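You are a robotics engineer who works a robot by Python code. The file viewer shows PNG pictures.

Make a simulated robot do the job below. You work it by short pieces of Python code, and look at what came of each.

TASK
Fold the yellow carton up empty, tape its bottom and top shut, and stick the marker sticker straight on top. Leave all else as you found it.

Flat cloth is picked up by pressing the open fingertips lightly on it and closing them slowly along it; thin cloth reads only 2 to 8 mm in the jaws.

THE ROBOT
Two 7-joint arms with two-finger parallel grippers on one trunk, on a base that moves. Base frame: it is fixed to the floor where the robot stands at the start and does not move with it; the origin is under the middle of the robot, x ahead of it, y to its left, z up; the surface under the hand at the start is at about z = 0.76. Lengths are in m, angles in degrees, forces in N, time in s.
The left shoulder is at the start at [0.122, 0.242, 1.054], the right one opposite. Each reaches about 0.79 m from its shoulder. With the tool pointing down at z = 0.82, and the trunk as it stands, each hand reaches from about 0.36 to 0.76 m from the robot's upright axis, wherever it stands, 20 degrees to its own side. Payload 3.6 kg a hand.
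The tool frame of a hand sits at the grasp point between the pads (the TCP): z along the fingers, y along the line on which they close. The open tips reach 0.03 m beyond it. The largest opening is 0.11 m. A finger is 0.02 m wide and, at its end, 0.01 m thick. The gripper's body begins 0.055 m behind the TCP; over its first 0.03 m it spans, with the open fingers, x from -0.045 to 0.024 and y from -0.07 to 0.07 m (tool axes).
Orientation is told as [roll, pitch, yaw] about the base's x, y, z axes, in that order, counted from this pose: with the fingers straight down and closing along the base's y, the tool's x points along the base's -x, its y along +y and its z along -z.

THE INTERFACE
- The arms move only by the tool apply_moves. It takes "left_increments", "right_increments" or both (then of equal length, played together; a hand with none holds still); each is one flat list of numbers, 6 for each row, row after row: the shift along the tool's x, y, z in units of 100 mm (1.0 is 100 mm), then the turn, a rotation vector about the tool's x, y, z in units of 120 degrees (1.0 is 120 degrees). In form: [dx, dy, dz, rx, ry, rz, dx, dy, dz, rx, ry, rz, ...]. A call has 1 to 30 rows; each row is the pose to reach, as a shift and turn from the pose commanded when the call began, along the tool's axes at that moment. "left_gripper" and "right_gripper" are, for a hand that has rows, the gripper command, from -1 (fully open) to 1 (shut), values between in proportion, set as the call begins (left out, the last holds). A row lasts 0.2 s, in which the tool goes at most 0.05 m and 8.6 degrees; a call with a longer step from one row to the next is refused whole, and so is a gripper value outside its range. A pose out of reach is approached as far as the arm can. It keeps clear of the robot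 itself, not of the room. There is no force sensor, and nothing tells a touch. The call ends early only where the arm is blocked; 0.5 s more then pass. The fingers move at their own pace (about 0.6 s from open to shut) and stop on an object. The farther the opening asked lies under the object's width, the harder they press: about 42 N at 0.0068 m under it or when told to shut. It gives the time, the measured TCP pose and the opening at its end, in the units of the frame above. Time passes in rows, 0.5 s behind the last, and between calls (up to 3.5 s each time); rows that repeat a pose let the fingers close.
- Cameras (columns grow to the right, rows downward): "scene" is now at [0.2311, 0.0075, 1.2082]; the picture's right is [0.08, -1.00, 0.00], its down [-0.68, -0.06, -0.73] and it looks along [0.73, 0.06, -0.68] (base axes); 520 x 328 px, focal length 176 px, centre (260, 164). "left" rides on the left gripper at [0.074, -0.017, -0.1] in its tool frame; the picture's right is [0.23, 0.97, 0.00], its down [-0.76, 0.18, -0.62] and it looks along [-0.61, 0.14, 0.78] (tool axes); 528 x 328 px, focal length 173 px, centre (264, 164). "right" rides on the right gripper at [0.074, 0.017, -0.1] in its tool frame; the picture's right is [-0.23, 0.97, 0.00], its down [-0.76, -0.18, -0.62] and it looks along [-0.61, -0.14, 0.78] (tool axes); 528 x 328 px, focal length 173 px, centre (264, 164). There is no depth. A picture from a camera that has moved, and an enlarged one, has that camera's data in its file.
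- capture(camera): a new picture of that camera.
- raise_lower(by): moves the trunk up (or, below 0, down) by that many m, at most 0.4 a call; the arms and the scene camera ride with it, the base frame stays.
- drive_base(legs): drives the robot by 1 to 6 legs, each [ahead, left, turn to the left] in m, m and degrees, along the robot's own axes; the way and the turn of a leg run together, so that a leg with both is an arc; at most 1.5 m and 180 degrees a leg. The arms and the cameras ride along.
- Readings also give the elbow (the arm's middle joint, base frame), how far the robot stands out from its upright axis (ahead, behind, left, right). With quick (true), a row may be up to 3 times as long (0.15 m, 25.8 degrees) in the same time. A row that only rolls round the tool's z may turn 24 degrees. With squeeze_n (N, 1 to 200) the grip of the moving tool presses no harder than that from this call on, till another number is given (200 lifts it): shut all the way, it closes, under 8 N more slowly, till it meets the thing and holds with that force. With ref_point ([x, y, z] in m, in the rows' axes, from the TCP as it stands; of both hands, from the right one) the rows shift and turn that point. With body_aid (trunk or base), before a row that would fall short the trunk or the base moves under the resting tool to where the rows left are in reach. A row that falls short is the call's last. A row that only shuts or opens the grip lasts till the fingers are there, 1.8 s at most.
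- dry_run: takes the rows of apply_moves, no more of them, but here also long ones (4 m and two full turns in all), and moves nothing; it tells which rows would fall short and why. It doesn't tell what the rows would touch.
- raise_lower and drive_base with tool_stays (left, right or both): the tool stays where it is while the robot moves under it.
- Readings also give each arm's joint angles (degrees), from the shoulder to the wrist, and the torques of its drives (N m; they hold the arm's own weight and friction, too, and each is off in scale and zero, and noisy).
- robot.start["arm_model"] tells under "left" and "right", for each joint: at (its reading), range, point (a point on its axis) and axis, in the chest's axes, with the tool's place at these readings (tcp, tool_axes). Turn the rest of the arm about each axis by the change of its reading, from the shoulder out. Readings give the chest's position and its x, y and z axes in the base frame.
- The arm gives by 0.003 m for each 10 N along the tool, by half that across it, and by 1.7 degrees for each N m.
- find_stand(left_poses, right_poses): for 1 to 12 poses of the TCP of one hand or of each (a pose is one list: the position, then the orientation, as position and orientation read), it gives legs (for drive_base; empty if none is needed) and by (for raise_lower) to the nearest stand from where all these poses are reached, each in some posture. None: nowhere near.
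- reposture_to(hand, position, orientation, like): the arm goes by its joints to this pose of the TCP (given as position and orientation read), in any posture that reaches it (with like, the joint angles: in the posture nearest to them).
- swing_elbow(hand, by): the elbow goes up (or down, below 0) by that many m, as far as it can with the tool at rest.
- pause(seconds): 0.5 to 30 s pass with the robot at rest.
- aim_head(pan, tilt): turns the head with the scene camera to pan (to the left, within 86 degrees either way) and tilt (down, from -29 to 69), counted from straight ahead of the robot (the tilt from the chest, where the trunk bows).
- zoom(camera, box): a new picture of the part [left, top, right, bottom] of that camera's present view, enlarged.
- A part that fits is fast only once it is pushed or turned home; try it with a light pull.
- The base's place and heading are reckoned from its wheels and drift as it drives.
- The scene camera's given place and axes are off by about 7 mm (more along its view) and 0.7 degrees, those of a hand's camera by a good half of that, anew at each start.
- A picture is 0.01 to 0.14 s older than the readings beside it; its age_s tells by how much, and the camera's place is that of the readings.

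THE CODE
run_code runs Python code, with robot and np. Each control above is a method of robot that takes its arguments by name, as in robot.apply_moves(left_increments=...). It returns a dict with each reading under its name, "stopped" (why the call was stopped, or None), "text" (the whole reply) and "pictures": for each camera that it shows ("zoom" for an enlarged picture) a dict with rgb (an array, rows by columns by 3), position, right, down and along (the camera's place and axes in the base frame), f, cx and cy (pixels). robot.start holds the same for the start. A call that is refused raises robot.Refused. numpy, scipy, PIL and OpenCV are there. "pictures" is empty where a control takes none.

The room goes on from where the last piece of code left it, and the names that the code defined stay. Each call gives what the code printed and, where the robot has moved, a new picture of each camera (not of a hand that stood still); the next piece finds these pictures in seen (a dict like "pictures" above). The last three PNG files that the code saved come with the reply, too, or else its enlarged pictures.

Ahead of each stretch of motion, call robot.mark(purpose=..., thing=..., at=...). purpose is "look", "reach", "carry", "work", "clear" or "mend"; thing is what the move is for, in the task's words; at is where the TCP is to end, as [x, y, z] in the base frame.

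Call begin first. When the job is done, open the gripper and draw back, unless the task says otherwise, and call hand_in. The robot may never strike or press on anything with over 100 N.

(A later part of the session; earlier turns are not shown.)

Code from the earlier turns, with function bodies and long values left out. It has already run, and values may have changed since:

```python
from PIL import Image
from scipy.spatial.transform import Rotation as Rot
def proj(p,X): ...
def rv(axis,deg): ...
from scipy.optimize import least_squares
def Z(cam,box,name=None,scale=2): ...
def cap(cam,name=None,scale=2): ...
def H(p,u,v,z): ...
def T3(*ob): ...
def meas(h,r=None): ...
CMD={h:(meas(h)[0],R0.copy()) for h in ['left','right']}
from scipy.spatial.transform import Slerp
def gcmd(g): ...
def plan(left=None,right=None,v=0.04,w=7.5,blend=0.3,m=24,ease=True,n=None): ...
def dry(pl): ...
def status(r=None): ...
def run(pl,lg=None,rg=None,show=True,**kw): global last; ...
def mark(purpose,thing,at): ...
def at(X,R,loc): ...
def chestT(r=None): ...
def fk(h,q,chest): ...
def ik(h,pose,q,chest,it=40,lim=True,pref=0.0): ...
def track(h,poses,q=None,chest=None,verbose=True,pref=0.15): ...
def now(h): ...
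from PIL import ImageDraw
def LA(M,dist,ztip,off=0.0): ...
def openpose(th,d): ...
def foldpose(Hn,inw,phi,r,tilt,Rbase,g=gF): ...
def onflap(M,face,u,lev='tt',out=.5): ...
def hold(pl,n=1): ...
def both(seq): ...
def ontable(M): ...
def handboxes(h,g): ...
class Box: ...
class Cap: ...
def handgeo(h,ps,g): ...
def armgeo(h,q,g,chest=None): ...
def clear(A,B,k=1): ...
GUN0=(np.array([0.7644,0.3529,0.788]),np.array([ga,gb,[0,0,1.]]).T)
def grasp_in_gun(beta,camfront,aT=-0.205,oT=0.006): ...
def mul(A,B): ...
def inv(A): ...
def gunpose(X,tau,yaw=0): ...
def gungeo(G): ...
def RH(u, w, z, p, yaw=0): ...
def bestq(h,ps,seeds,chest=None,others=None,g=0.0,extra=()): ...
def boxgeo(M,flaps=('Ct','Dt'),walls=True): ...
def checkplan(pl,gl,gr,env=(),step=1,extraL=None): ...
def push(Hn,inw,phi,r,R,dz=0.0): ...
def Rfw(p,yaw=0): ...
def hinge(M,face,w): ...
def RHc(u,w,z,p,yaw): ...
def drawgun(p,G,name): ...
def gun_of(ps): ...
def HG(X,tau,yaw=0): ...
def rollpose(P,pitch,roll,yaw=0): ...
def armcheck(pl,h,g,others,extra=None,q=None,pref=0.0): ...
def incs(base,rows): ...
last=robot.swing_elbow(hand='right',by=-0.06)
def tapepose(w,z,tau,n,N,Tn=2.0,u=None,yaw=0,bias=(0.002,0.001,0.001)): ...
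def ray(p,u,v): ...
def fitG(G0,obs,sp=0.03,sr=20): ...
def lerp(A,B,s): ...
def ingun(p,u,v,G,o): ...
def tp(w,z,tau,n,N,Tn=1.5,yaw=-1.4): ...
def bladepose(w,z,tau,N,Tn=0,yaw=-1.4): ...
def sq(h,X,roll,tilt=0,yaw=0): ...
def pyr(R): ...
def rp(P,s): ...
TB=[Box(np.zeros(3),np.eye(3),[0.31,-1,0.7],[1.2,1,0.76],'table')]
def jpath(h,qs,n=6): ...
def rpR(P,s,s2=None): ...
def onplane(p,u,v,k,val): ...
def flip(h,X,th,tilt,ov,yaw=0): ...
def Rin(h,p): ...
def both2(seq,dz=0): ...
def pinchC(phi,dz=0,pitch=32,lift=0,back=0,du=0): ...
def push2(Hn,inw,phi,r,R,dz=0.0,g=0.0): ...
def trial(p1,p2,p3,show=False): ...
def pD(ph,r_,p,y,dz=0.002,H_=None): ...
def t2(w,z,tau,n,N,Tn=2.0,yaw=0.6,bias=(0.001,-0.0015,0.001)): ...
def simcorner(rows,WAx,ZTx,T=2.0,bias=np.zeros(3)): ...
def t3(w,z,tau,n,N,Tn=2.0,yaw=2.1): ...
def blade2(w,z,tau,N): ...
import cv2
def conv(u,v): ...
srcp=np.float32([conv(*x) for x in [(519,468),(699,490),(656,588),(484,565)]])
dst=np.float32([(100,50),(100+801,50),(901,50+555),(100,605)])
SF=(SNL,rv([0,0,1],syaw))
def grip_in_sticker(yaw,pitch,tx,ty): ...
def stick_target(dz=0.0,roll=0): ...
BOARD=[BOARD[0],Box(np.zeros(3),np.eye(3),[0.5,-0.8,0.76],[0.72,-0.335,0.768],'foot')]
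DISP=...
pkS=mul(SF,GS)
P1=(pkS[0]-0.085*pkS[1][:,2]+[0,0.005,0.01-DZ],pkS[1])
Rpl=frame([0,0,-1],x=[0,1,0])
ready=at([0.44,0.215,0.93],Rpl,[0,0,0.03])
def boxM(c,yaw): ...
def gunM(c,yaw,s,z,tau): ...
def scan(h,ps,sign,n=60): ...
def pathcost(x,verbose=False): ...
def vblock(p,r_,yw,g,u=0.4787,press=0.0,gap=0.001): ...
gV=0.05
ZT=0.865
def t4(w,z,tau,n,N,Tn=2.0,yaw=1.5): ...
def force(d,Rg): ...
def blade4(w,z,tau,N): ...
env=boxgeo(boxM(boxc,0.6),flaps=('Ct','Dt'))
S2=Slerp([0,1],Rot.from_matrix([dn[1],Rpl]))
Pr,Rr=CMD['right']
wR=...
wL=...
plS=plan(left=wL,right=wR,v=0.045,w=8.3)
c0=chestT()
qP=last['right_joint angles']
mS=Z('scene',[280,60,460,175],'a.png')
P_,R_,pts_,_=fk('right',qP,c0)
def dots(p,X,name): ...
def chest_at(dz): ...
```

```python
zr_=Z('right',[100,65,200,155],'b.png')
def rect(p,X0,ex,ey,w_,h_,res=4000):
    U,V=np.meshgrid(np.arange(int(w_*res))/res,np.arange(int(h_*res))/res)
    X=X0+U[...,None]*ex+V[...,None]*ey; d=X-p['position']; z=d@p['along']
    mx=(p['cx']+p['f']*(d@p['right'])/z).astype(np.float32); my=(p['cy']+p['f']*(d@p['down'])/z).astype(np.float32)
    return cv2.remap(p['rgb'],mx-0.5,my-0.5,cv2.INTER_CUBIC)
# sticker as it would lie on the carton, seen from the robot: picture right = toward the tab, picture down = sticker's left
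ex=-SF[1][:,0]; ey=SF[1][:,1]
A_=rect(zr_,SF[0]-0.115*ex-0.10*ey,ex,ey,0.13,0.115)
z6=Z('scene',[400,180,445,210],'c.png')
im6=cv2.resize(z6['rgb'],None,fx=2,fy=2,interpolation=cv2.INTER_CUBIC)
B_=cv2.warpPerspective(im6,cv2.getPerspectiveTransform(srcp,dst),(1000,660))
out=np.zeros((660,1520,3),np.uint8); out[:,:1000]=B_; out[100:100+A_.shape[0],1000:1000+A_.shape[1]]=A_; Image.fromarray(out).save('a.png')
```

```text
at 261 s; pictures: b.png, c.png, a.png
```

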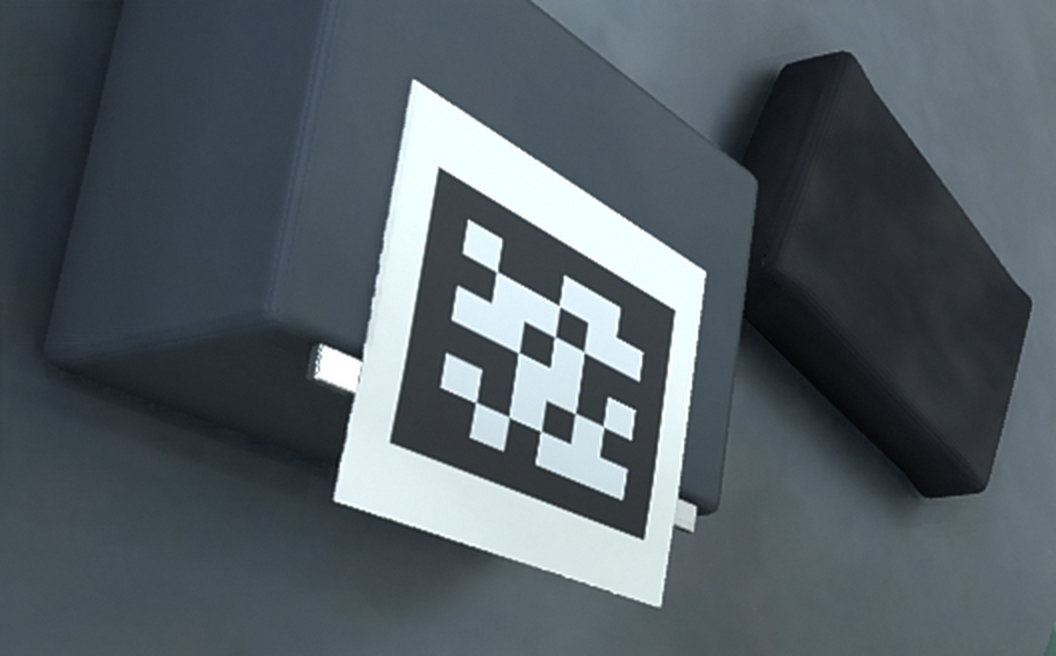

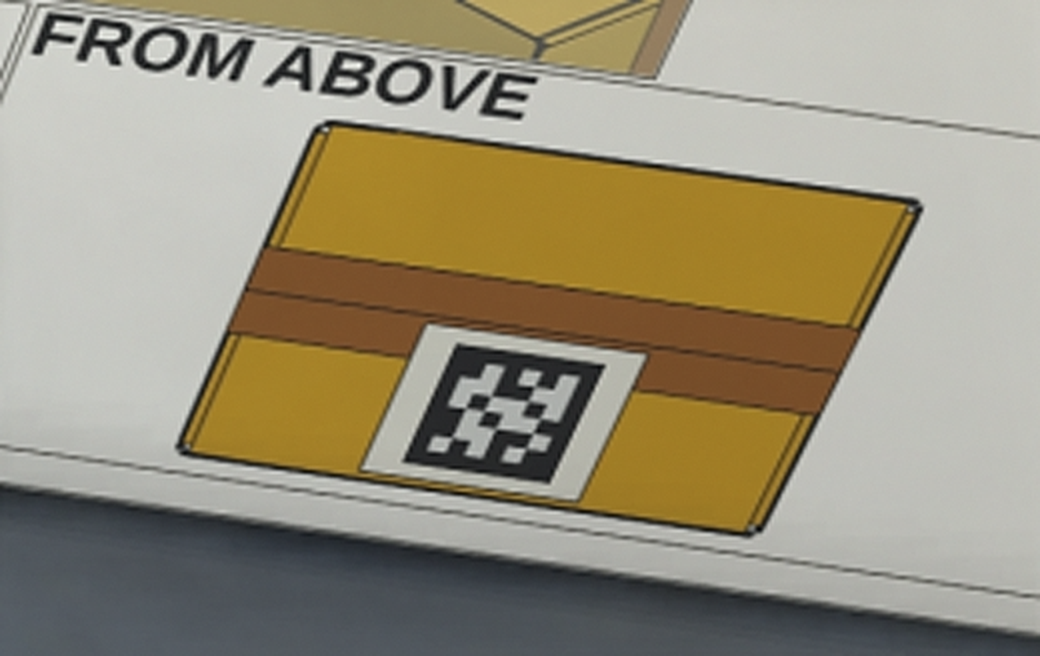

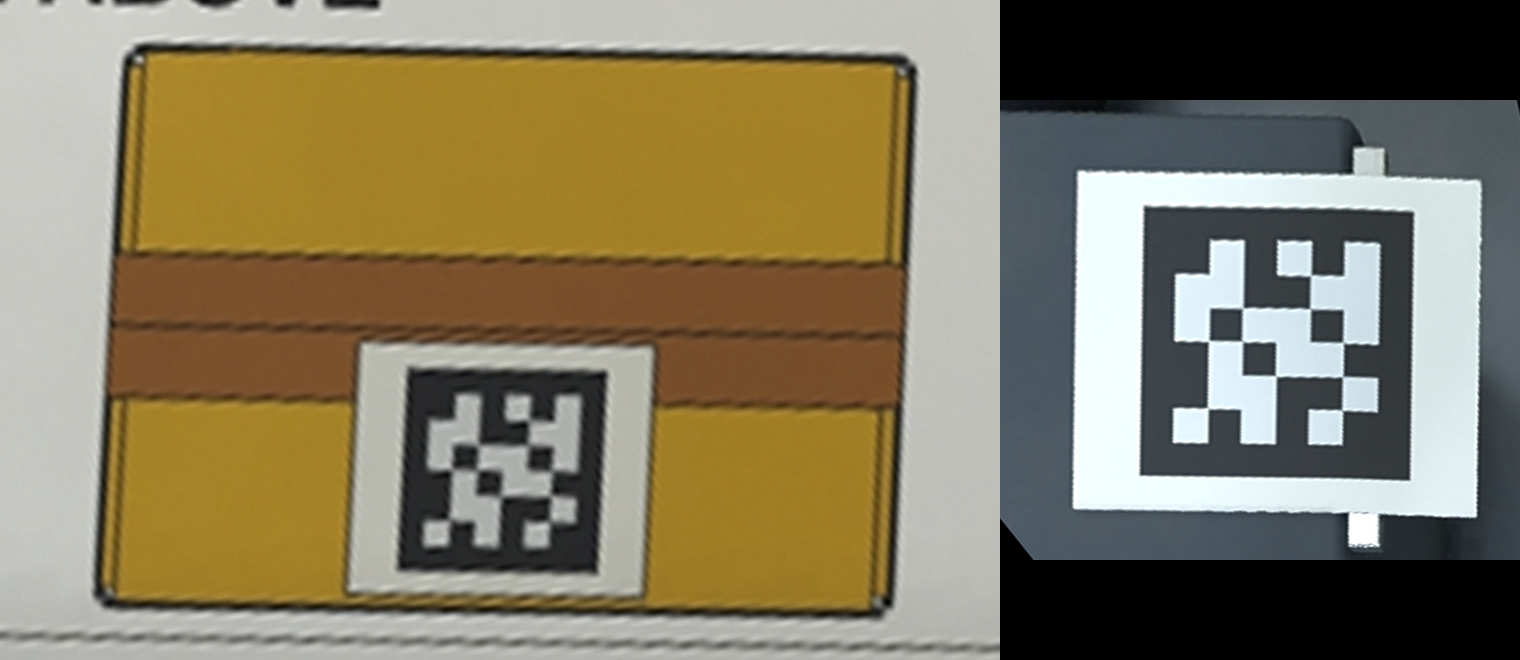

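```python
mark('reach','marker sticker',pkS[0])
last=robot.raise_lower(by=-0.115,tool_stays='left'); print(last['text'][:300])
CMD['right']=(P1[0]+[0,0,-0.115],P1[1]); status()
gR=cap('right','a.png'); zr2=Z('right',[100,60,240,200],'b.png'); c1=chestT(); print(c1)
```

```text
time: 263.2
left_position: [0.6031, 0.4565, 0.958]
left_orientation: [0.3, -0.5, -101.9]
left_width: 0.0499
left_joint angles: [105.5, 51.9, -93.9, 119.7, 126.0, -106.4, 11.3]
left_joint torques: [13.22, -0.76, 8.73, -0.54, -0.09, -0.02, -0.08]
left_elbow: [0.5208, 0.7331, 1.1602]
right_position: [0
left P [0.4428 0.2147 0.958 ] err mm [ 2.8 -0.3 -2. ] rot err [-0.5 -0.3  0.1] w 0.0499 q [105.5, 51.9, -93.9, 119.7, 126.0, -106.4, 11.3] elb [0.31 0.47 1.16]
right P [ 0.6893 -0.3107  0.9734] err mm [-2.   3.3  1. ] rot err [-0.2  0.5 -0.3] w 0.0501 q [73.9, 32.7, -71.9, 85.2, 25.7, -111.0, -144.8] elb [ 0.34 -0.38  1.02]
t 263.2 stopped None chest [0.0713 0.003  1.1431]
(array([0.0713, 0.003 , 1.1431]), array([[ 0.9819, -0.0001,  0.1895],
       [ 0.0001,  1.    ,  0.    ],
       [-0.1895, -0.    ,  0.9819]]))
at 263 s; pictures: scene, right, a.png, b.png
```

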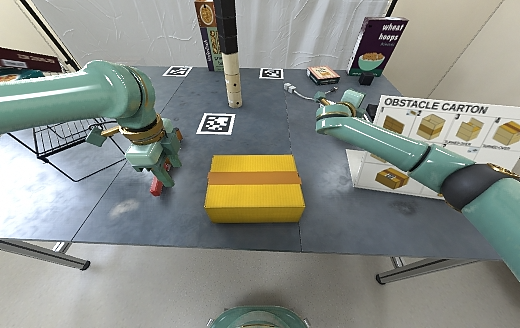

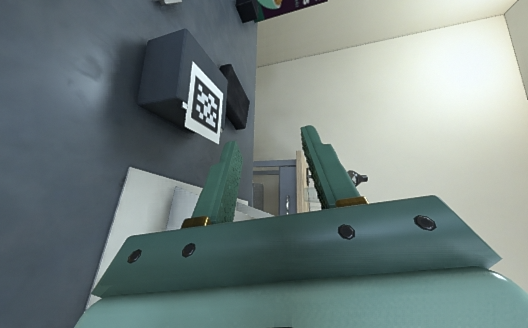

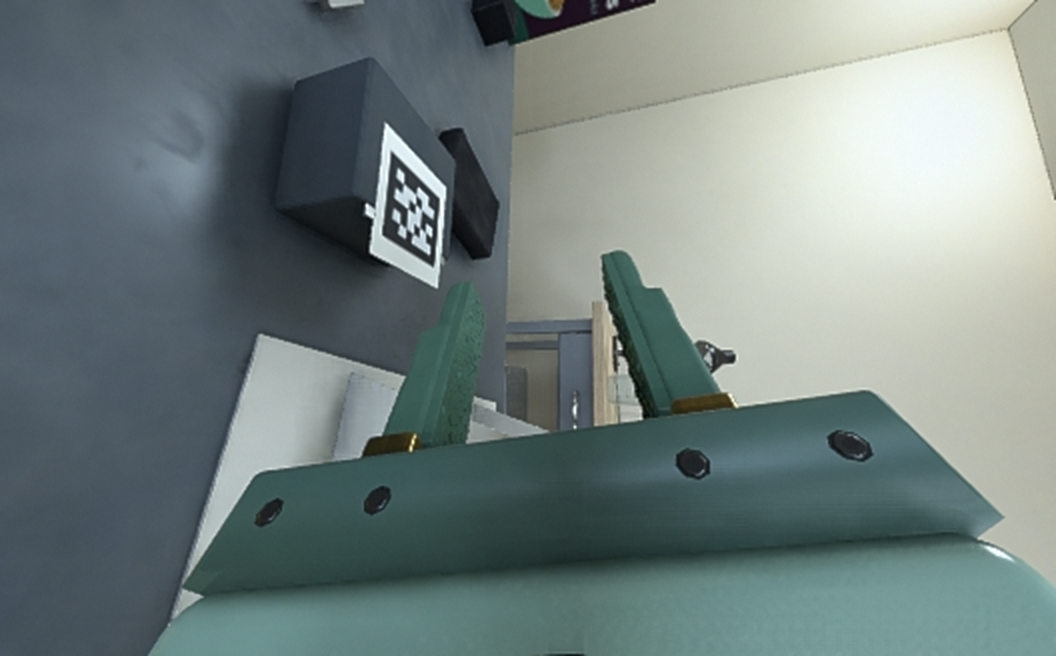

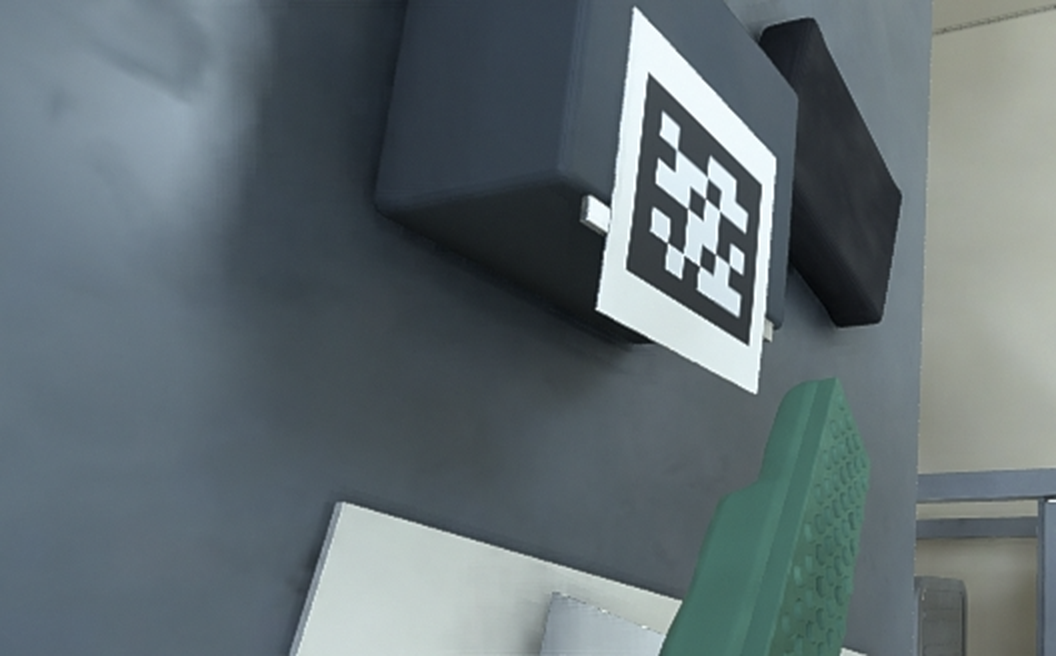

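```python
CS={}
for nm,a_,b_ in [('NL',(334,500),(596,308)),('NR',(661,606),(757,393)),('FR',(706,272),(776,159)),('FL',(413,79),(636,6)),('bar',(308,376),(582,222))]:
    CS[nm],e=T3((zr_,*a_),(zr2,*b_)); print(nm,CS[nm],e)
print(np.linalg.norm(CS['NL']-CS['NR']),np.linalg.norm(CS['NL']-CS['FL']))
def pnp(p,px,L=0.10,W=0.085,X0=None):
    obj=np.array([[0,0,0],[0,-W,0],[L,-W,0],[L,0,0]])
    f=lambda x: np.concatenate([proj(p,x[:3]+Rot.from_rotvec(x[3:]).apply(o))*2-np.array(q) for o,q in zip(obj,px)])
    x0=np.r_[X0[0],Rot.from_matrix(X0[1]).as_rotvec()]; s=least_squares(f,x0); return (s.x[:3],Rot.from_rotvec(s.x[3:]).as_matrix()),np.round(s.fun,1)
for p,px in ((zr_,[(334,500),(661,606),(706,272),(413,79)]),(zr2,[(596,308),(757,393),(776,159),(636,6)])):
    F_,r_=pnp(p,px,X0=SF); print(F_[0],np.degrees(Rot.from_matrix(F_[1]).as_rotvec()),r_)
print('foot corner',T3((gR,258,335),(cap('right'),258,335)) if 0 else H(gR,258,335,0.764))
q=np.array(last['right_joint angles'],float)
for s,up in ((0.085,0.06),(0.075,0.01),(0.045,0.003),(0,0)):
    ps=(pkS[0]-s*pkS[1][:,2]+[0,0,up],pkS[1]); q,e,a,pts=ik('right',ps,q,c1,it=40); A=armgeo('right',q,0.024,c1)
    print('  ',np.round(q),'%.4f'%e,np.round(pts[3],2),clear(A,BOARD[:1],2),clear(A[-3:],BOARD[:1],1),clear(A,env,1))
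```

```text
NL [ 0.7579 -0.3778  0.8314] [0.0001, 0.0001]
NR [ 0.7536 -0.461   0.833 ] [0.0001, 0.0001]
FR [ 0.8534 -0.4662  0.8337] [0.0, 0.0]
FL [ 0.8567 -0.3812  0.8349] [0.0, 0.0]
bar [ 0.7822 -0.3712  0.83  ] [0.0006, 0.0006]
0.08334746769708147 0.09897929250194687
[ 0.7577 -0.3777  0.8318] [ 0.3269 -1.004  -2.4943] [ 0.2 -0.1 -0.3  0.1  0.3 -0.  -0.2  0. ]
[ 0.7579 -0.3775  0.8318] [ 0.0548 -1.0739 -2.6367] [ 0.7 -0.2 -0.9  0.2  0.9 -0.  -0.7  0. ]
foot corner [ 0.7004 -0.3581  0.764 ]
   [  71.   32.  -76.   79.   20. -104. -141.] 0.0000 [ 0.34 -0.38  1.01] [(0.033, 'r.conn', 'board'), (0.043, 'r.F1', 'board')] [(0.107, 'r.fore', 'board')] [(0.068, 'r.wrist', 'Bw')]
   [  69.   29.  -80.   69.   15.  -97. -137.] 0.0001 [ 0.34 -0.36  0.99] [(0.029, 'r.conn', 'board'), (0.038, 'r.body', 'board')] [(0.085, 'r.fore', 'board')] [(0.037, 'r.wrist', 'Bw')]
   [  71.   26.  -83.   59.   13.  -87. -138.] 0.0001 [ 0.35 -0.35  1.  ] [(0.031, 'r.conn', 'board'), (0.037, 'r.body', 'board')] [(0.063, 'r.fore', 'board')] [(0.05, 'r.wrist', 'Bw')]
   [  74.   20.  -87.   38.    9.  -71. -139.] 0.0000 [ 0.36 -0.32  1.  ] [(0.037, 'r.fore', 'board'), (0.037, 'r.ring', 'board')] [(0.037, 'r.fore', 'board')] [(0.082, 'r.wrist', 'Bw')]
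at 263 s; pictures: none, as the robot has not moved
```

```python
SF=(np.array([0.7578,-0.3776,0.8320]),rv([0,0,1],-2.55))
BOARD=[BOARD[0],Box(np.zeros(3),np.eye(3),[0.5,-0.8,0.76],[0.705,-0.345,0.766],'foot')]
DISP=[Box(np.zeros(3),np.eye(3),[0.787,-0.49,0.76],[0.90,-0.36,0.831],'disp'),Box(np.zeros(3),np.eye(3),[0.780,-0.475,0.826],[0.792,-0.369,0.831],'bar')]
GS=grip_in_sticker(-40,7,0.0135,-0.014); pkS=mul(SF,GS); print(pkS[0],pyr(pkS[1]))
offS=np.array([-0.0025,0.003,0.001])
preS_=(pkS[0]-0.048*pkS[1][:,2]-offS+[0,0,0.001],pkS[1])
Sx=Slerp([0,1],Rot.from_matrix([CMD['right'][1],pkS[1]]))
plP=plan(right=[(preS_[0]-0.022*pkS[1][:,2]+[0,0.002,0.035],Sx(0.7).as_matrix()),preS_],v=0.035,w=6)
chk={'right':plP['right']+[pkS]}
armcheck(chk,'right',0.024,{'box':env,'board':BOARD[:1],'foot':BOARD[1:],'table':TB,'disp':DISP}); dry({'right':plP['right']+[(pkS[0]-offS,pkS[1])]})
```

```text
[ 0.7487 -0.3721  0.8357] [  7.   -90.   -42.55]
3 [  69   26  -83   61    9  -93 -133] e 0.000 elb [ 0.34 -0.35  0.99] wr [ 0.57 -0.21  0.88]
5 [  72   17  -89   34    4  -73 -133] e 0.000 elb [ 0.36 -0.3   0.99] wr [ 0.61 -0.24  0.86]
{'box': ((0.035, 'r.wrist', 'Bw'), 3), 'board': ((0.028, 'r.conn', 'board'), 2), 'foot': ((0.011, 'r.body', 'foot'), 5), 'table': ((0.017, 'r.body', 'table'), 5), 'disp': ((0.007, 'r.f-1', 'bar'), 5)}
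DRY 6 every row is in reach
at 263 s; pictures: scene
```

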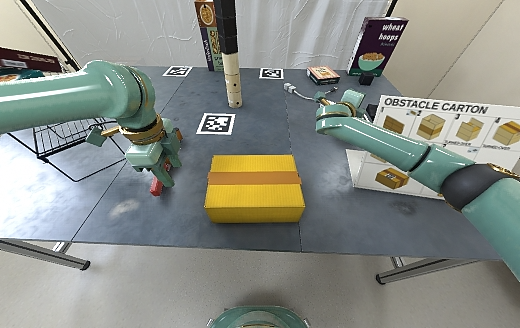

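```python
run(plP,rg=gcmd(0.024))
gR=cap('right','a.png'); zr3=Z('right',[170,50,340,200],'b.png')
Pm,Rm=meas('right')
obj=np.array([[0,0,0],[0,-0.085,0],[0.1,-0.085,0],[0.1,0,0]])
dots(zr3,[(SF[0]+SF[1]@o,0.001) for o in obj]+[(Pm+Rm@np.array([x,y,0.03]),0.001) for x in (-0.01,0.01) for y in (-0.012,0.012)],'b.png')
```

```text
left P [0.4428 0.2146 0.9575] err mm [ 2.8 -0.4 -2.5] rot err [-0.5 -0.3  0.1] w 0.0499 q [105.5, 51.9, -94.0, 119.6, 125.9, -106.3, 11.3] elb [0.31 0.47 1.16]
right P [ 0.7131 -0.3413  0.8421] err mm [-3.   1.5  0.6] rot err [-0.5  0.1 -0.2] w 0.024 q [68.6, 23.9, -83.8, 55.9, 7.2, -90.4, -132.5] elb [ 0.35 -0.34  0.98]
t 264.6 stopped None chest [0.0711 0.0031 1.1431]
at 265 s; pictures: scene, right, a.png, b.png
```

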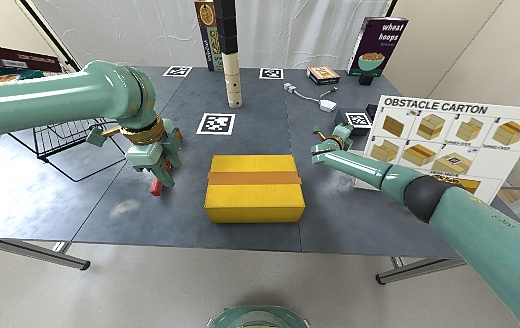

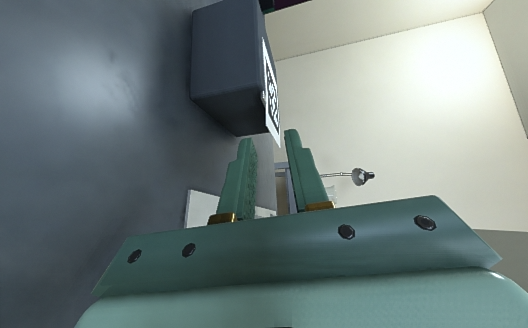

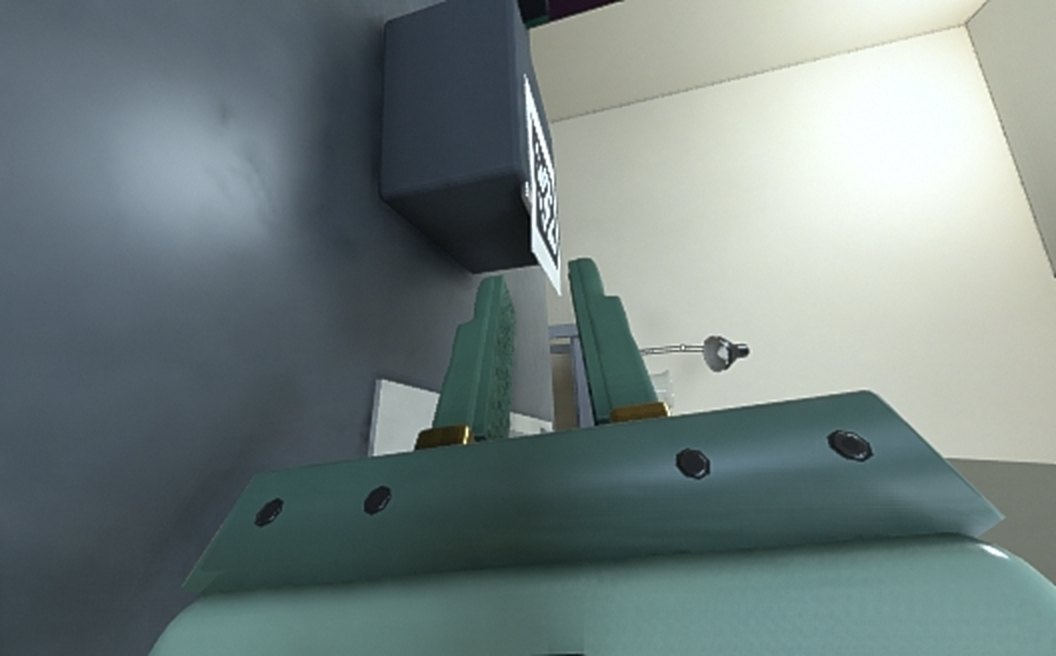

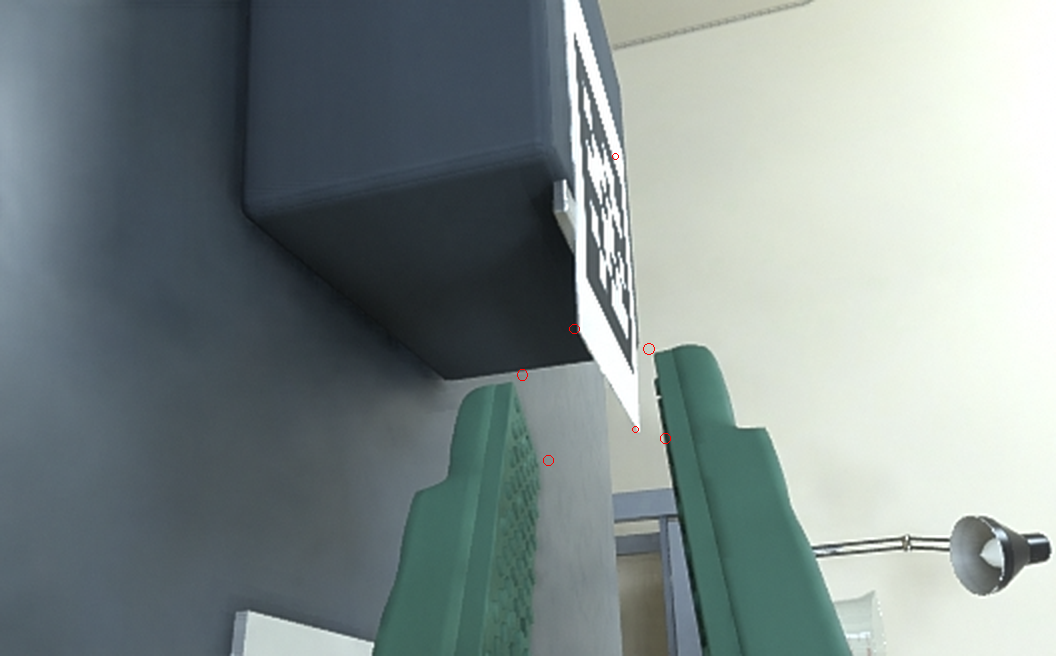

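```python
SF=(np.array([0.7578,-0.3776,0.8328]),SF[1]); pkS=mul(SF,GS)
tg=(pkS[0]+0.001*pkS[1][:,2]-np.array([-0.003,0.0018,0.0003]),rv([1,0,0],0.4)@pkS[1])
run(plan(right=[tg],v=0.022),show=False)
print(meas('right')[0]-pkS[0]); zr4=Z('right',[170,50,340,200],'a.png')
assert np.abs(meas('right')[0]-pkS[0]).max()<0.004
run({'right':[tg]},rg=1.0)
zr5=Z('right',[170,30,340,180],'b.png'); mS=Z('scene',[310,90,400,160],'c.png')
```

```text
[ 0.0016 -0.0015  0.0006]
left P [0.4427 0.2149 0.9574] err mm [ 2.7 -0.1 -2.6] rot err [-0.5 -0.3  0.1] w 0.0499 q [105.4, 51.9, -94.0, 119.6, 125.8, -106.3, 11.2] elb [0.3  0.47 1.15]
right P [ 0.7498 -0.3731  0.8411] err mm [-2.6  1.4  5.1] rot err [-0.9 -0.5 -0.3] w 0.0 q [72.3, 16.7, -88.2, 33.8, 2.9, -73.1, -133.3] elb [ 0.36 -0.3   0.99]
t 266.4 stopped None chest [0.0706 0.0019 1.1437]
at 266 s; pictures: scene, right, a.png, b.png, c.png
```

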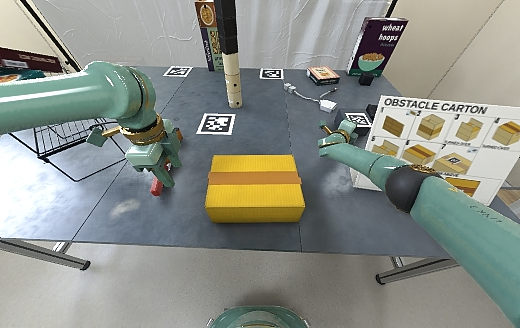

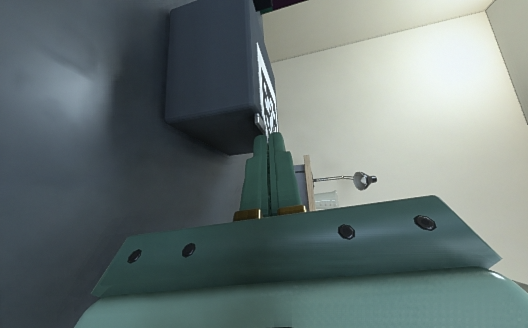

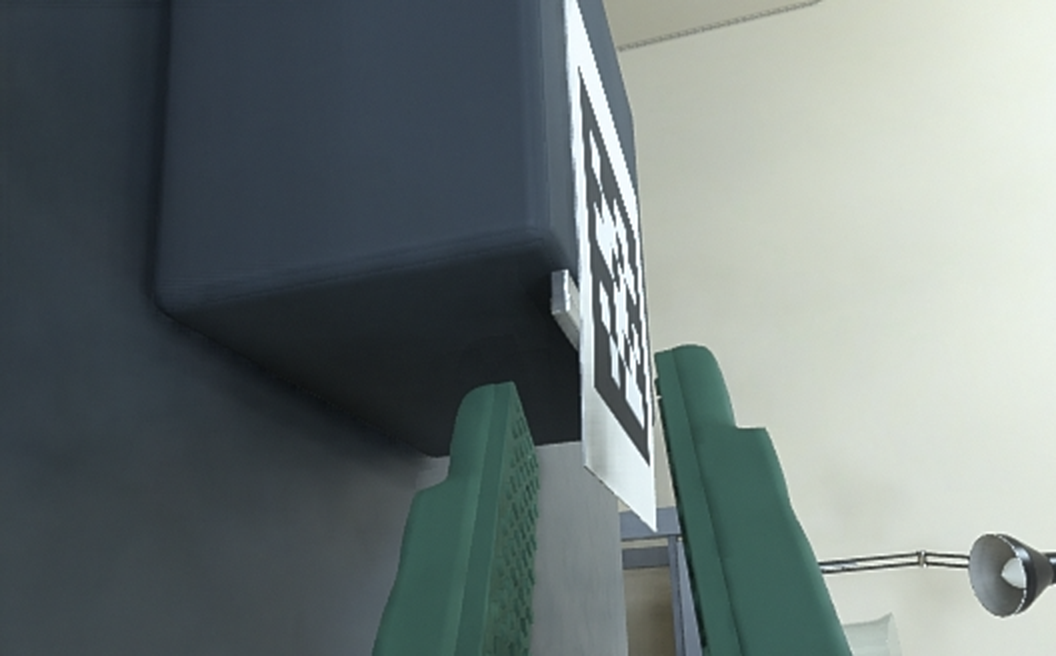

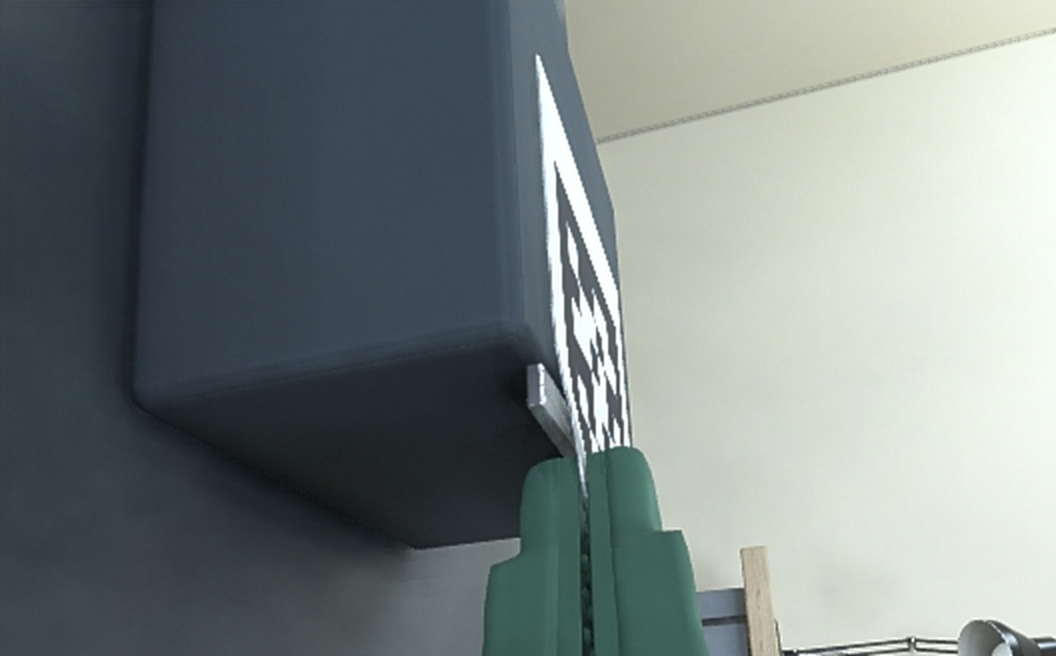

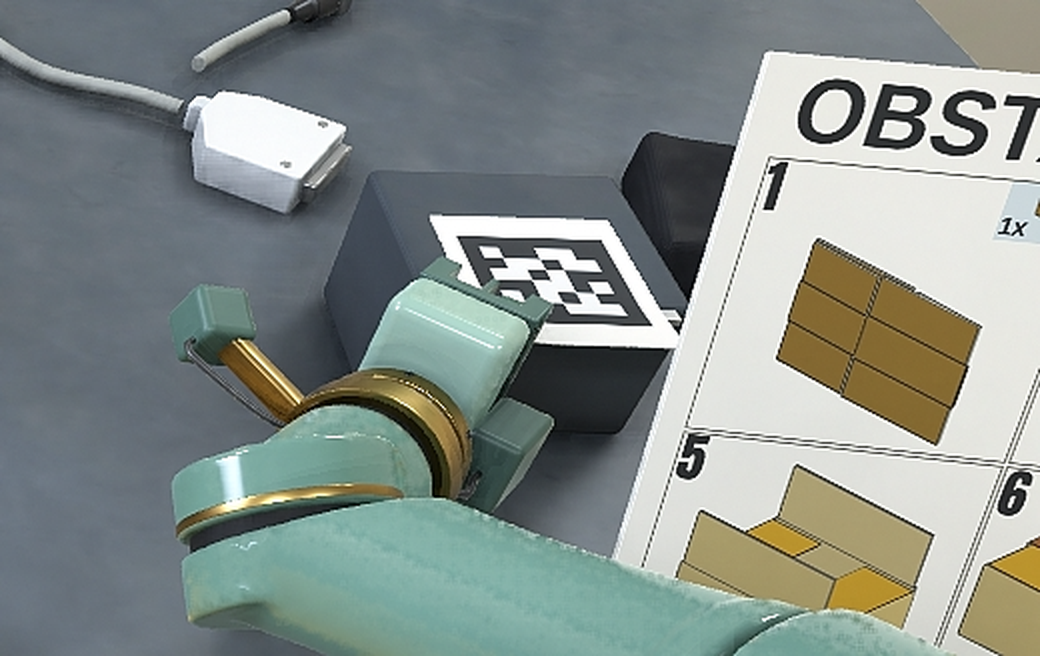

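```python
tq0=np.array(last['right_joint torques']); Pq,Rq=CMD['right']
mark('carry','marker sticker (peel it off the dispenser)',Pq+[0,0,0.03])
run(plan(right=[(Pq+[0,0.001,0.028],Rq)],v=0.009))
print(np.array(last['right_joint torques'])-tq0)
zr5=Z('right',[170,10,340,160],'b.png'); mS=Z('scene',[310,90,400,160],'c.png')
```

```text
left P [0.4432 0.2145 0.9574] err mm [ 3.2 -0.5 -2.6] rot err [-0.5 -0.3  0.1] w 0.0499 q [105.4, 51.9, -94.0, 119.6, 125.9, -106.3, 11.2] elb [0.3  0.47 1.15]
right P [ 0.749  -0.3719  0.8653] err mm [-3.4  1.7  1.3] rot err [-0.3  0.1 -0.2] w 0.0 q [73.6, 21.4, -85.4, 44.1, 6.3, -78.2, -137.1] elb [ 0.36 -0.33  1.  ]
t 268.0 stopped None chest [0.0704 0.0022 1.1434]
[ 6.05  1.28  1.63  0.98 -1.49 -1.14 -0.03]
at 268 s; pictures: scene, right, b.png, c.png
```

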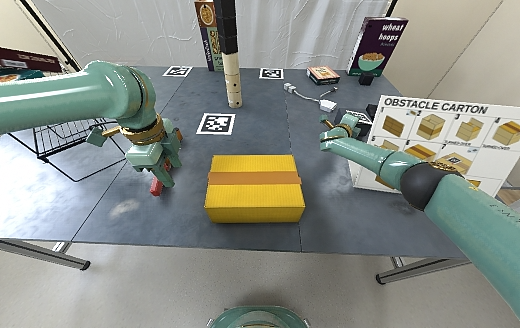

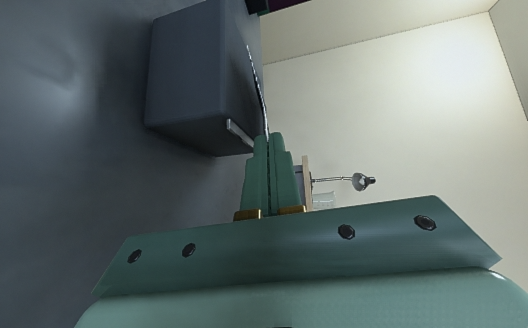

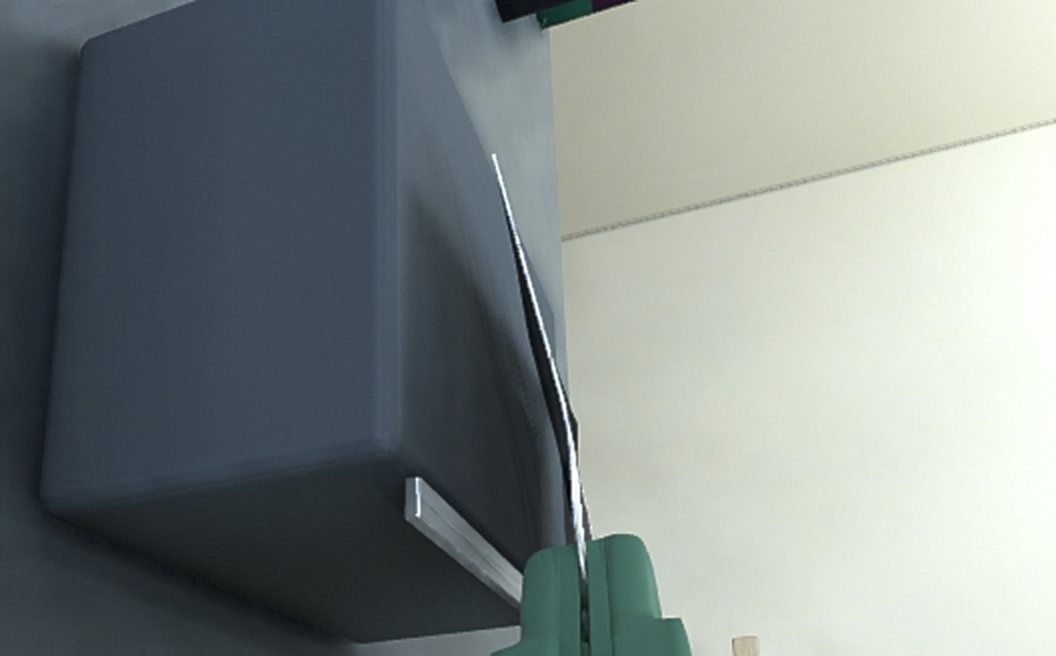

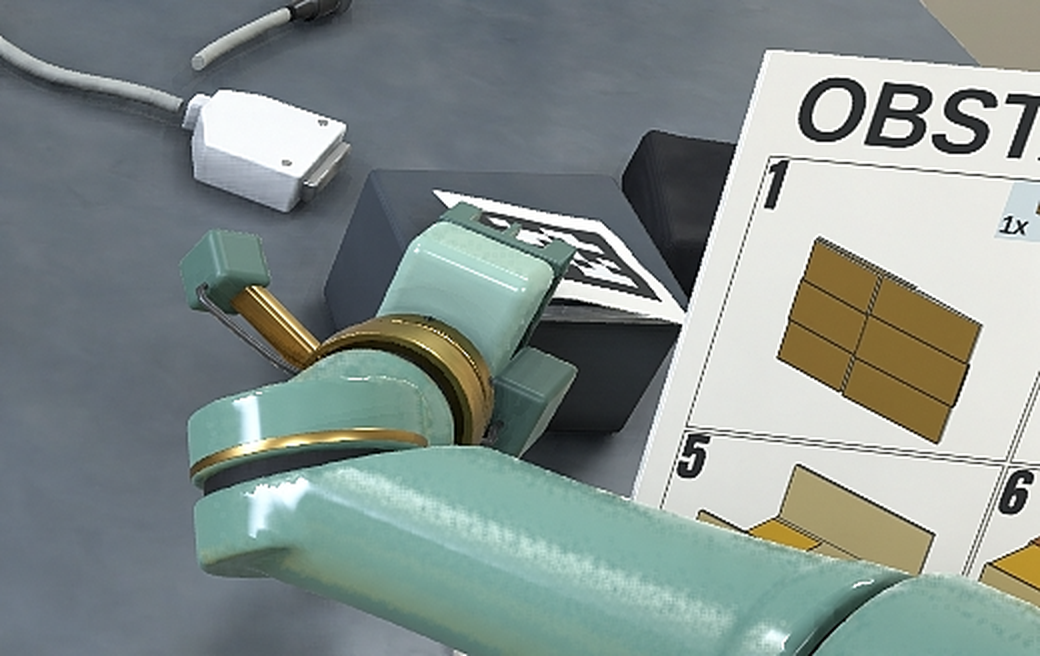

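```python
mB=Z('scene',[195,145,315,230],'a.png')
GS0=grip_in_sticker(-40,0,0.0145,-0.0148)
def layhand(h,pitch,droll=0,dyaw=0,d=(0,0)):
    """hand pose for laying: finger tips' middle h above the top"""
    ps=mul(stick_target(0,0),GS0); tip=ps[0]+0.03*ps[1][:,2]; y=pyr(ps[1])[2]
    R=rollpose((0,0,0),pitch,-90+droll,y+dyaw)[1]; return at([tip[0]+d[0],tip[1]+d[1],ZT+h],R,[0,0,0.03])
lay=layhand(0.013,5); print(lay[0],pyr(lay[1]))
for nm,c,z0 in (('low',c1,0.865),('high',c0,0.98)):
    print(nm); q=np.array(last['right_joint angles'],float)
    Pq,Rq=CMD['right']; b0=pyr(Rq); b1=pyr(lay[1])
    wp=[(np.array([Pq[0],Pq[1],max(z0,0.92)]),Rq),rpR((0.69,-0.28,0.97),0.12),rpR((0.57,-0.17,0.985),0.45),rpR((0.44,-0.085,0.975),0.82),(lay[0]+[-0.005,-0.005,0.06],lay[1]),lay]
    for ps in wp:
        q,e=track('right',[ps],q=q,chest=c,verbose=False,pref=0.05); A=armgeo('right',q,0.0,c)
        print('  ',np.round(q).astype(int),'%.3f'%e,np.round(fk('right',q,c)[2][[3,5]],2).tolist(),clear(A,BOARD[:1])[0][0],clear(A,env)[0],clear(A,TB)[0][0])
    ql=np.array(last['left_joint angles'] if nm=='low' else [84,47,-96,107,106,-94,0],float)
    for psi in (0,-35,35):
        o=[]
        for w_ in (0.05,-0.03):
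            qq,e=track('left',[at([0.4327,w_,0.862],rv([0,0,1],psi)@Rpl,[0,0,0.03])],q=ql,chest=c,verbose=False,pref=0.05); o.append((np.round(qq).astype(int).tolist(),round(float(e),3)))
        print('   left',psi,o)
```

```text
[ 0.3864 -0.0453  0.8806] [  5.  -90.   50.6]
low
   [  78   27  -84   55   12  -83 -142] 0.000 [[0.36, -0.36, 1.03], [0.61, -0.25, 0.94]] 0.012 (0.102, 'r.wrist', 'Bw') 0.101
   [  80   36  -86   90   21 -103 -140] 0.000 [[0.34, -0.4, 1.04], [0.53, -0.18, 0.99]] 0.063 (0.09, 'r.wrist', 'Ct') 0.151
   [  85   46 -100  125   13  -98 -140] 0.000 [[0.32, -0.44, 1.07], [0.38, -0.17, 1.01]] 0.168 (0.068, 'r.body', 'Dt') 0.165
   [  89   51 -118  143  -15  -76 -145] 0.000 [[0.3, -0.46, 1.08], [0.28, -0.19, 0.99]] 0.255 (0.051, 'r.body', 'Dt') 0.154
   [  86   50 -125  142  -36  -61 -144] 0.000 [[0.3, -0.46, 1.07], [0.26, -0.2, 0.96]] 0.254 (0.031, 'r.body', 'Dw') 0.12
   [  76   47 -123  131  -47  -60 -139] 0.000 [[0.29, -0.45, 1.03], [0.27, -0.19, 0.9]] 0.238 (-0.002, 'r.F-1', 'Dt') 0.06
   left 0 [([98, 22, -97, 109, 115, -100, 28], 0.0), ([97, 7, -96, 97, 117, -101, 31], 0.0)]
   left -35 [([94, 22, -93, 109, 115, -104, -5], 0.0), ([94, 8, -93, 97, 116, -105, -3], 0.0)]
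   left 35 [([101, 21, -101, 109, 116, -96, 61], 0.0), ([100, 7, -100, 97, 117, -97, 64], 0.0)]
high
   [  71   11  -90   22    4  -64 -138] 0.020 [[0.34, -0.27, 1.13], [0.6, -0.25, 1.02]] -0.01 (0.148, 'r.wrist', 'Cw') 0.175
   [  66   23  -90   60    6  -85 -133] 0.000 [[0.31, -0.33, 1.11], [0.53, -0.18, 0.99]] 0.063 (0.09, 'r.wrist', 'Ct') 0.151
   [  67   38 -102  103   -6  -86 -133] 0.000 [[0.28, -0.41, 1.13], [0.38, -0.17, 1.01]] 0.168 (0.068, 'r.body', 'Dt') 0.165
   [  69   44 -117  119  -36  -68 -133] 0.000 [[0.26, -0.44, 1.14], [0.28, -0.19, 0.99]] 0.255 (0.051, 'r.body', 'Dt') 0.154
   [  65   43 -121  116  -58  -56 -128] 0.000 [[0.26, -0.43, 1.12], [0.26, -0.2, 0.96]] 0.274 (0.031, 'r.body', 'Dw') 0.12
   [  55   39 -116  102  -68  -54 -120] 0.000 [[0.24, -0.41, 1.08], [0.27, -0.19, 0.9]] 0.248 (-0.002, 'r.F-1', 'Dt') 0.06
   left 0 [([74, 18, -96, 91, 98, -94, 14], 0.0), ([74, 4, -95, 79, 99, -96, 16], 0.0)]
   left -35 [([73, 19, -94, 91, 98, -96, -21], 0.0), ([73, 4, -93, 79, 98, -97, -19], 0.0)]
   left 35 [([76, 18, -97, 91, 98, -93, 49], 0.0), ([75, 4, -96, 79, 100, -94, 51], 0.0)]
at 268 s; pictures: a.png
```

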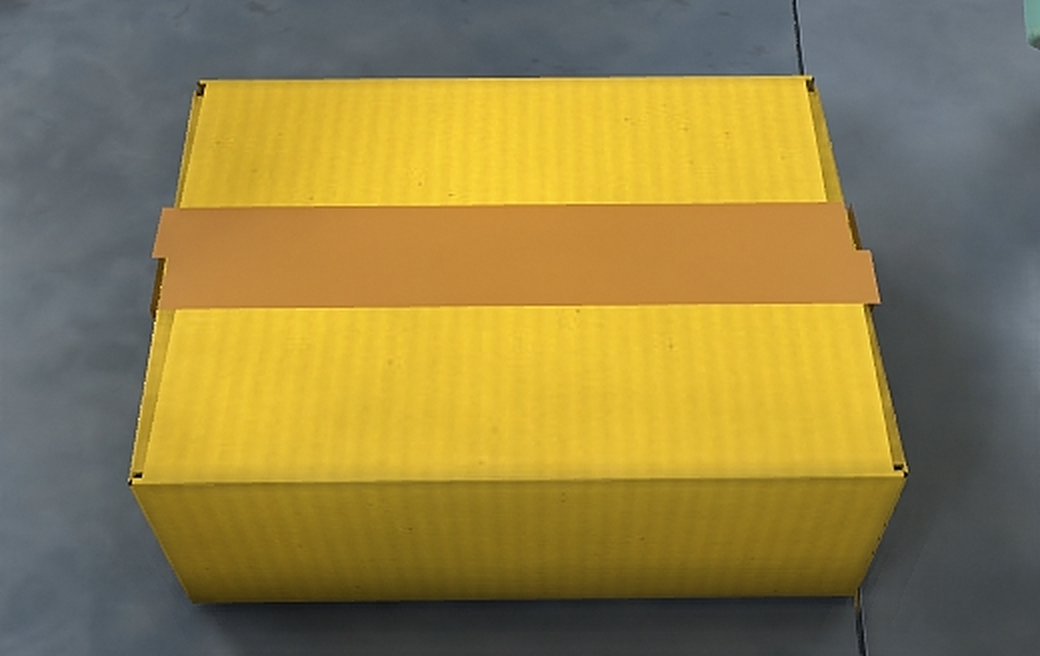

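```python
Cn=[H(mB,u,v,0.861) for u,v in [(197,83),(815,77),(908,475),(131,484)]]; print(np.round(Cn,4)); print('centre',np.mean(Cn,0))
def yaw_of(a,b): d=a-b; return np.degrees(np.arctan2(-d[0],d[1]))
print('far edge',yaw_of(Cn[0],Cn[1]),'near edge',yaw_of(Cn[3],Cn[2]),'tape',yaw_of(H(mB,163,208,0.865),H(mB,845,203,0.865)),yaw_of(H(mB,162,309,0.865),H(mB,879,304,0.865)))
Pq,Rq=CMD['right']
up1=rollpose((0.712,-0.297,0.915),7,-90,-38)
plU=plan(right=[(Pq+[-0.004,0.014,0.026],Rq),up1],v=0.025,w=5)
def stickgeo(ps):
    S=mul(ps,inv(GS0)); return [Box(S[0],S[1],[0,-0.085,-0.012],[0.1,0,0.002],'sticker')]
qU=armcheck(plU,'right',0.0,{'box':env,'board':BOARD[:1],'disp':DISP},extra=stickgeo); dry(plU)
for dz_ in (0.04,0.08): 
    ps=(up1[0]+[0,0,dz_],up1[1]); print(clear(handgeo('right',ps,0)+stickgeo(ps),BOARD[:1],2))
```

```text
[[ 0.5727  0.1526  0.861 ]
 [ 0.5764 -0.1122  0.861 ]
 [ 0.3905 -0.121   0.861 ]
 [ 0.3873  0.1434  0.861 ]]
centre [0.4817 0.0157 0.861 ]
far edge 0.8021944767774323 near edge 0.7038392153893898 tape 0.5515865664793771 0.48183400630713785
3 [  73   27  -81   65   11  -93 -140] e 0.000 elb [ 0.35 -0.35  1.01] wr [ 0.58 -0.2   0.93]
5 [  72   28  -80   73   12  -98 -140] e 0.000 elb [ 0.35 -0.36  1.  ] wr [ 0.56 -0.18  0.94]
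{'box': ((0.045, 'r.wrist', 'Bw'), 5), 'board': ((0.029, 'r.conn', 'board'), 1), 'disp': ((0.013, 'sticker', 'disp'), 0)}
DRY 6 every row is in reach
[(0.055, 'r.conn', 'board'), (0.065, 'r.F1', 'board')]
[(0.044, 'sticker', 'board'), (0.056, 'r.F1', 'board')]
at 268 s; pictures: scene
```

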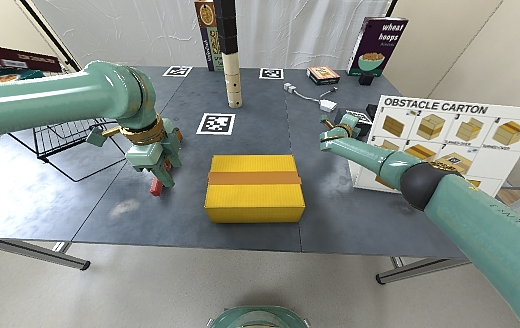

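```python
boxc=np.array([0.4805,0.0150]); byaw=0.7; env=boxgeo(boxM(boxc,byaw),flaps=('Ct','Dt'))
lay=layhand(0.013,5)
mark('carry','marker sticker (to the top of the carton)',lay[0])
run(plU,show=False)
mS=Z('scene',[300,80,400,160],'c.png')
last=robot.raise_lower(by=0.07,tool_stays='left'); print(last['stopped'])
CMD['right']=(up1[0]+[0,0,0.07],up1[1]); status(); c2=chestT()
zr5=Z('right',[170,10,340,160],'b.png'); mS=Z('scene',[300,70,400,150],'a.png')
```

```text
None
left P [0.4428 0.2144 0.9574] err mm [ 2.8 -0.6 -2.6] rot err [-0.3 -0.1  0.1] w 0.0499 q [92.2, 49.0, -95.9, 112.6, 113.5, -98.5, 4.3] elb [0.29 0.46 1.19]
right P [ 0.7104 -0.2937  0.9849] err mm [-1.6  3.3 -0.1] rot err [-0.2  0.2 -0. ] w 0.0 q [63.8, 22.4, -68.2, 64.6, 1.4, -90.1, -148.8] elb [ 0.32 -0.33  1.06]
t 271.4 stopped None chest [0.0464 0.0018 1.2139]
at 271 s; pictures: scene, right, c.png, b.png, a.png
```

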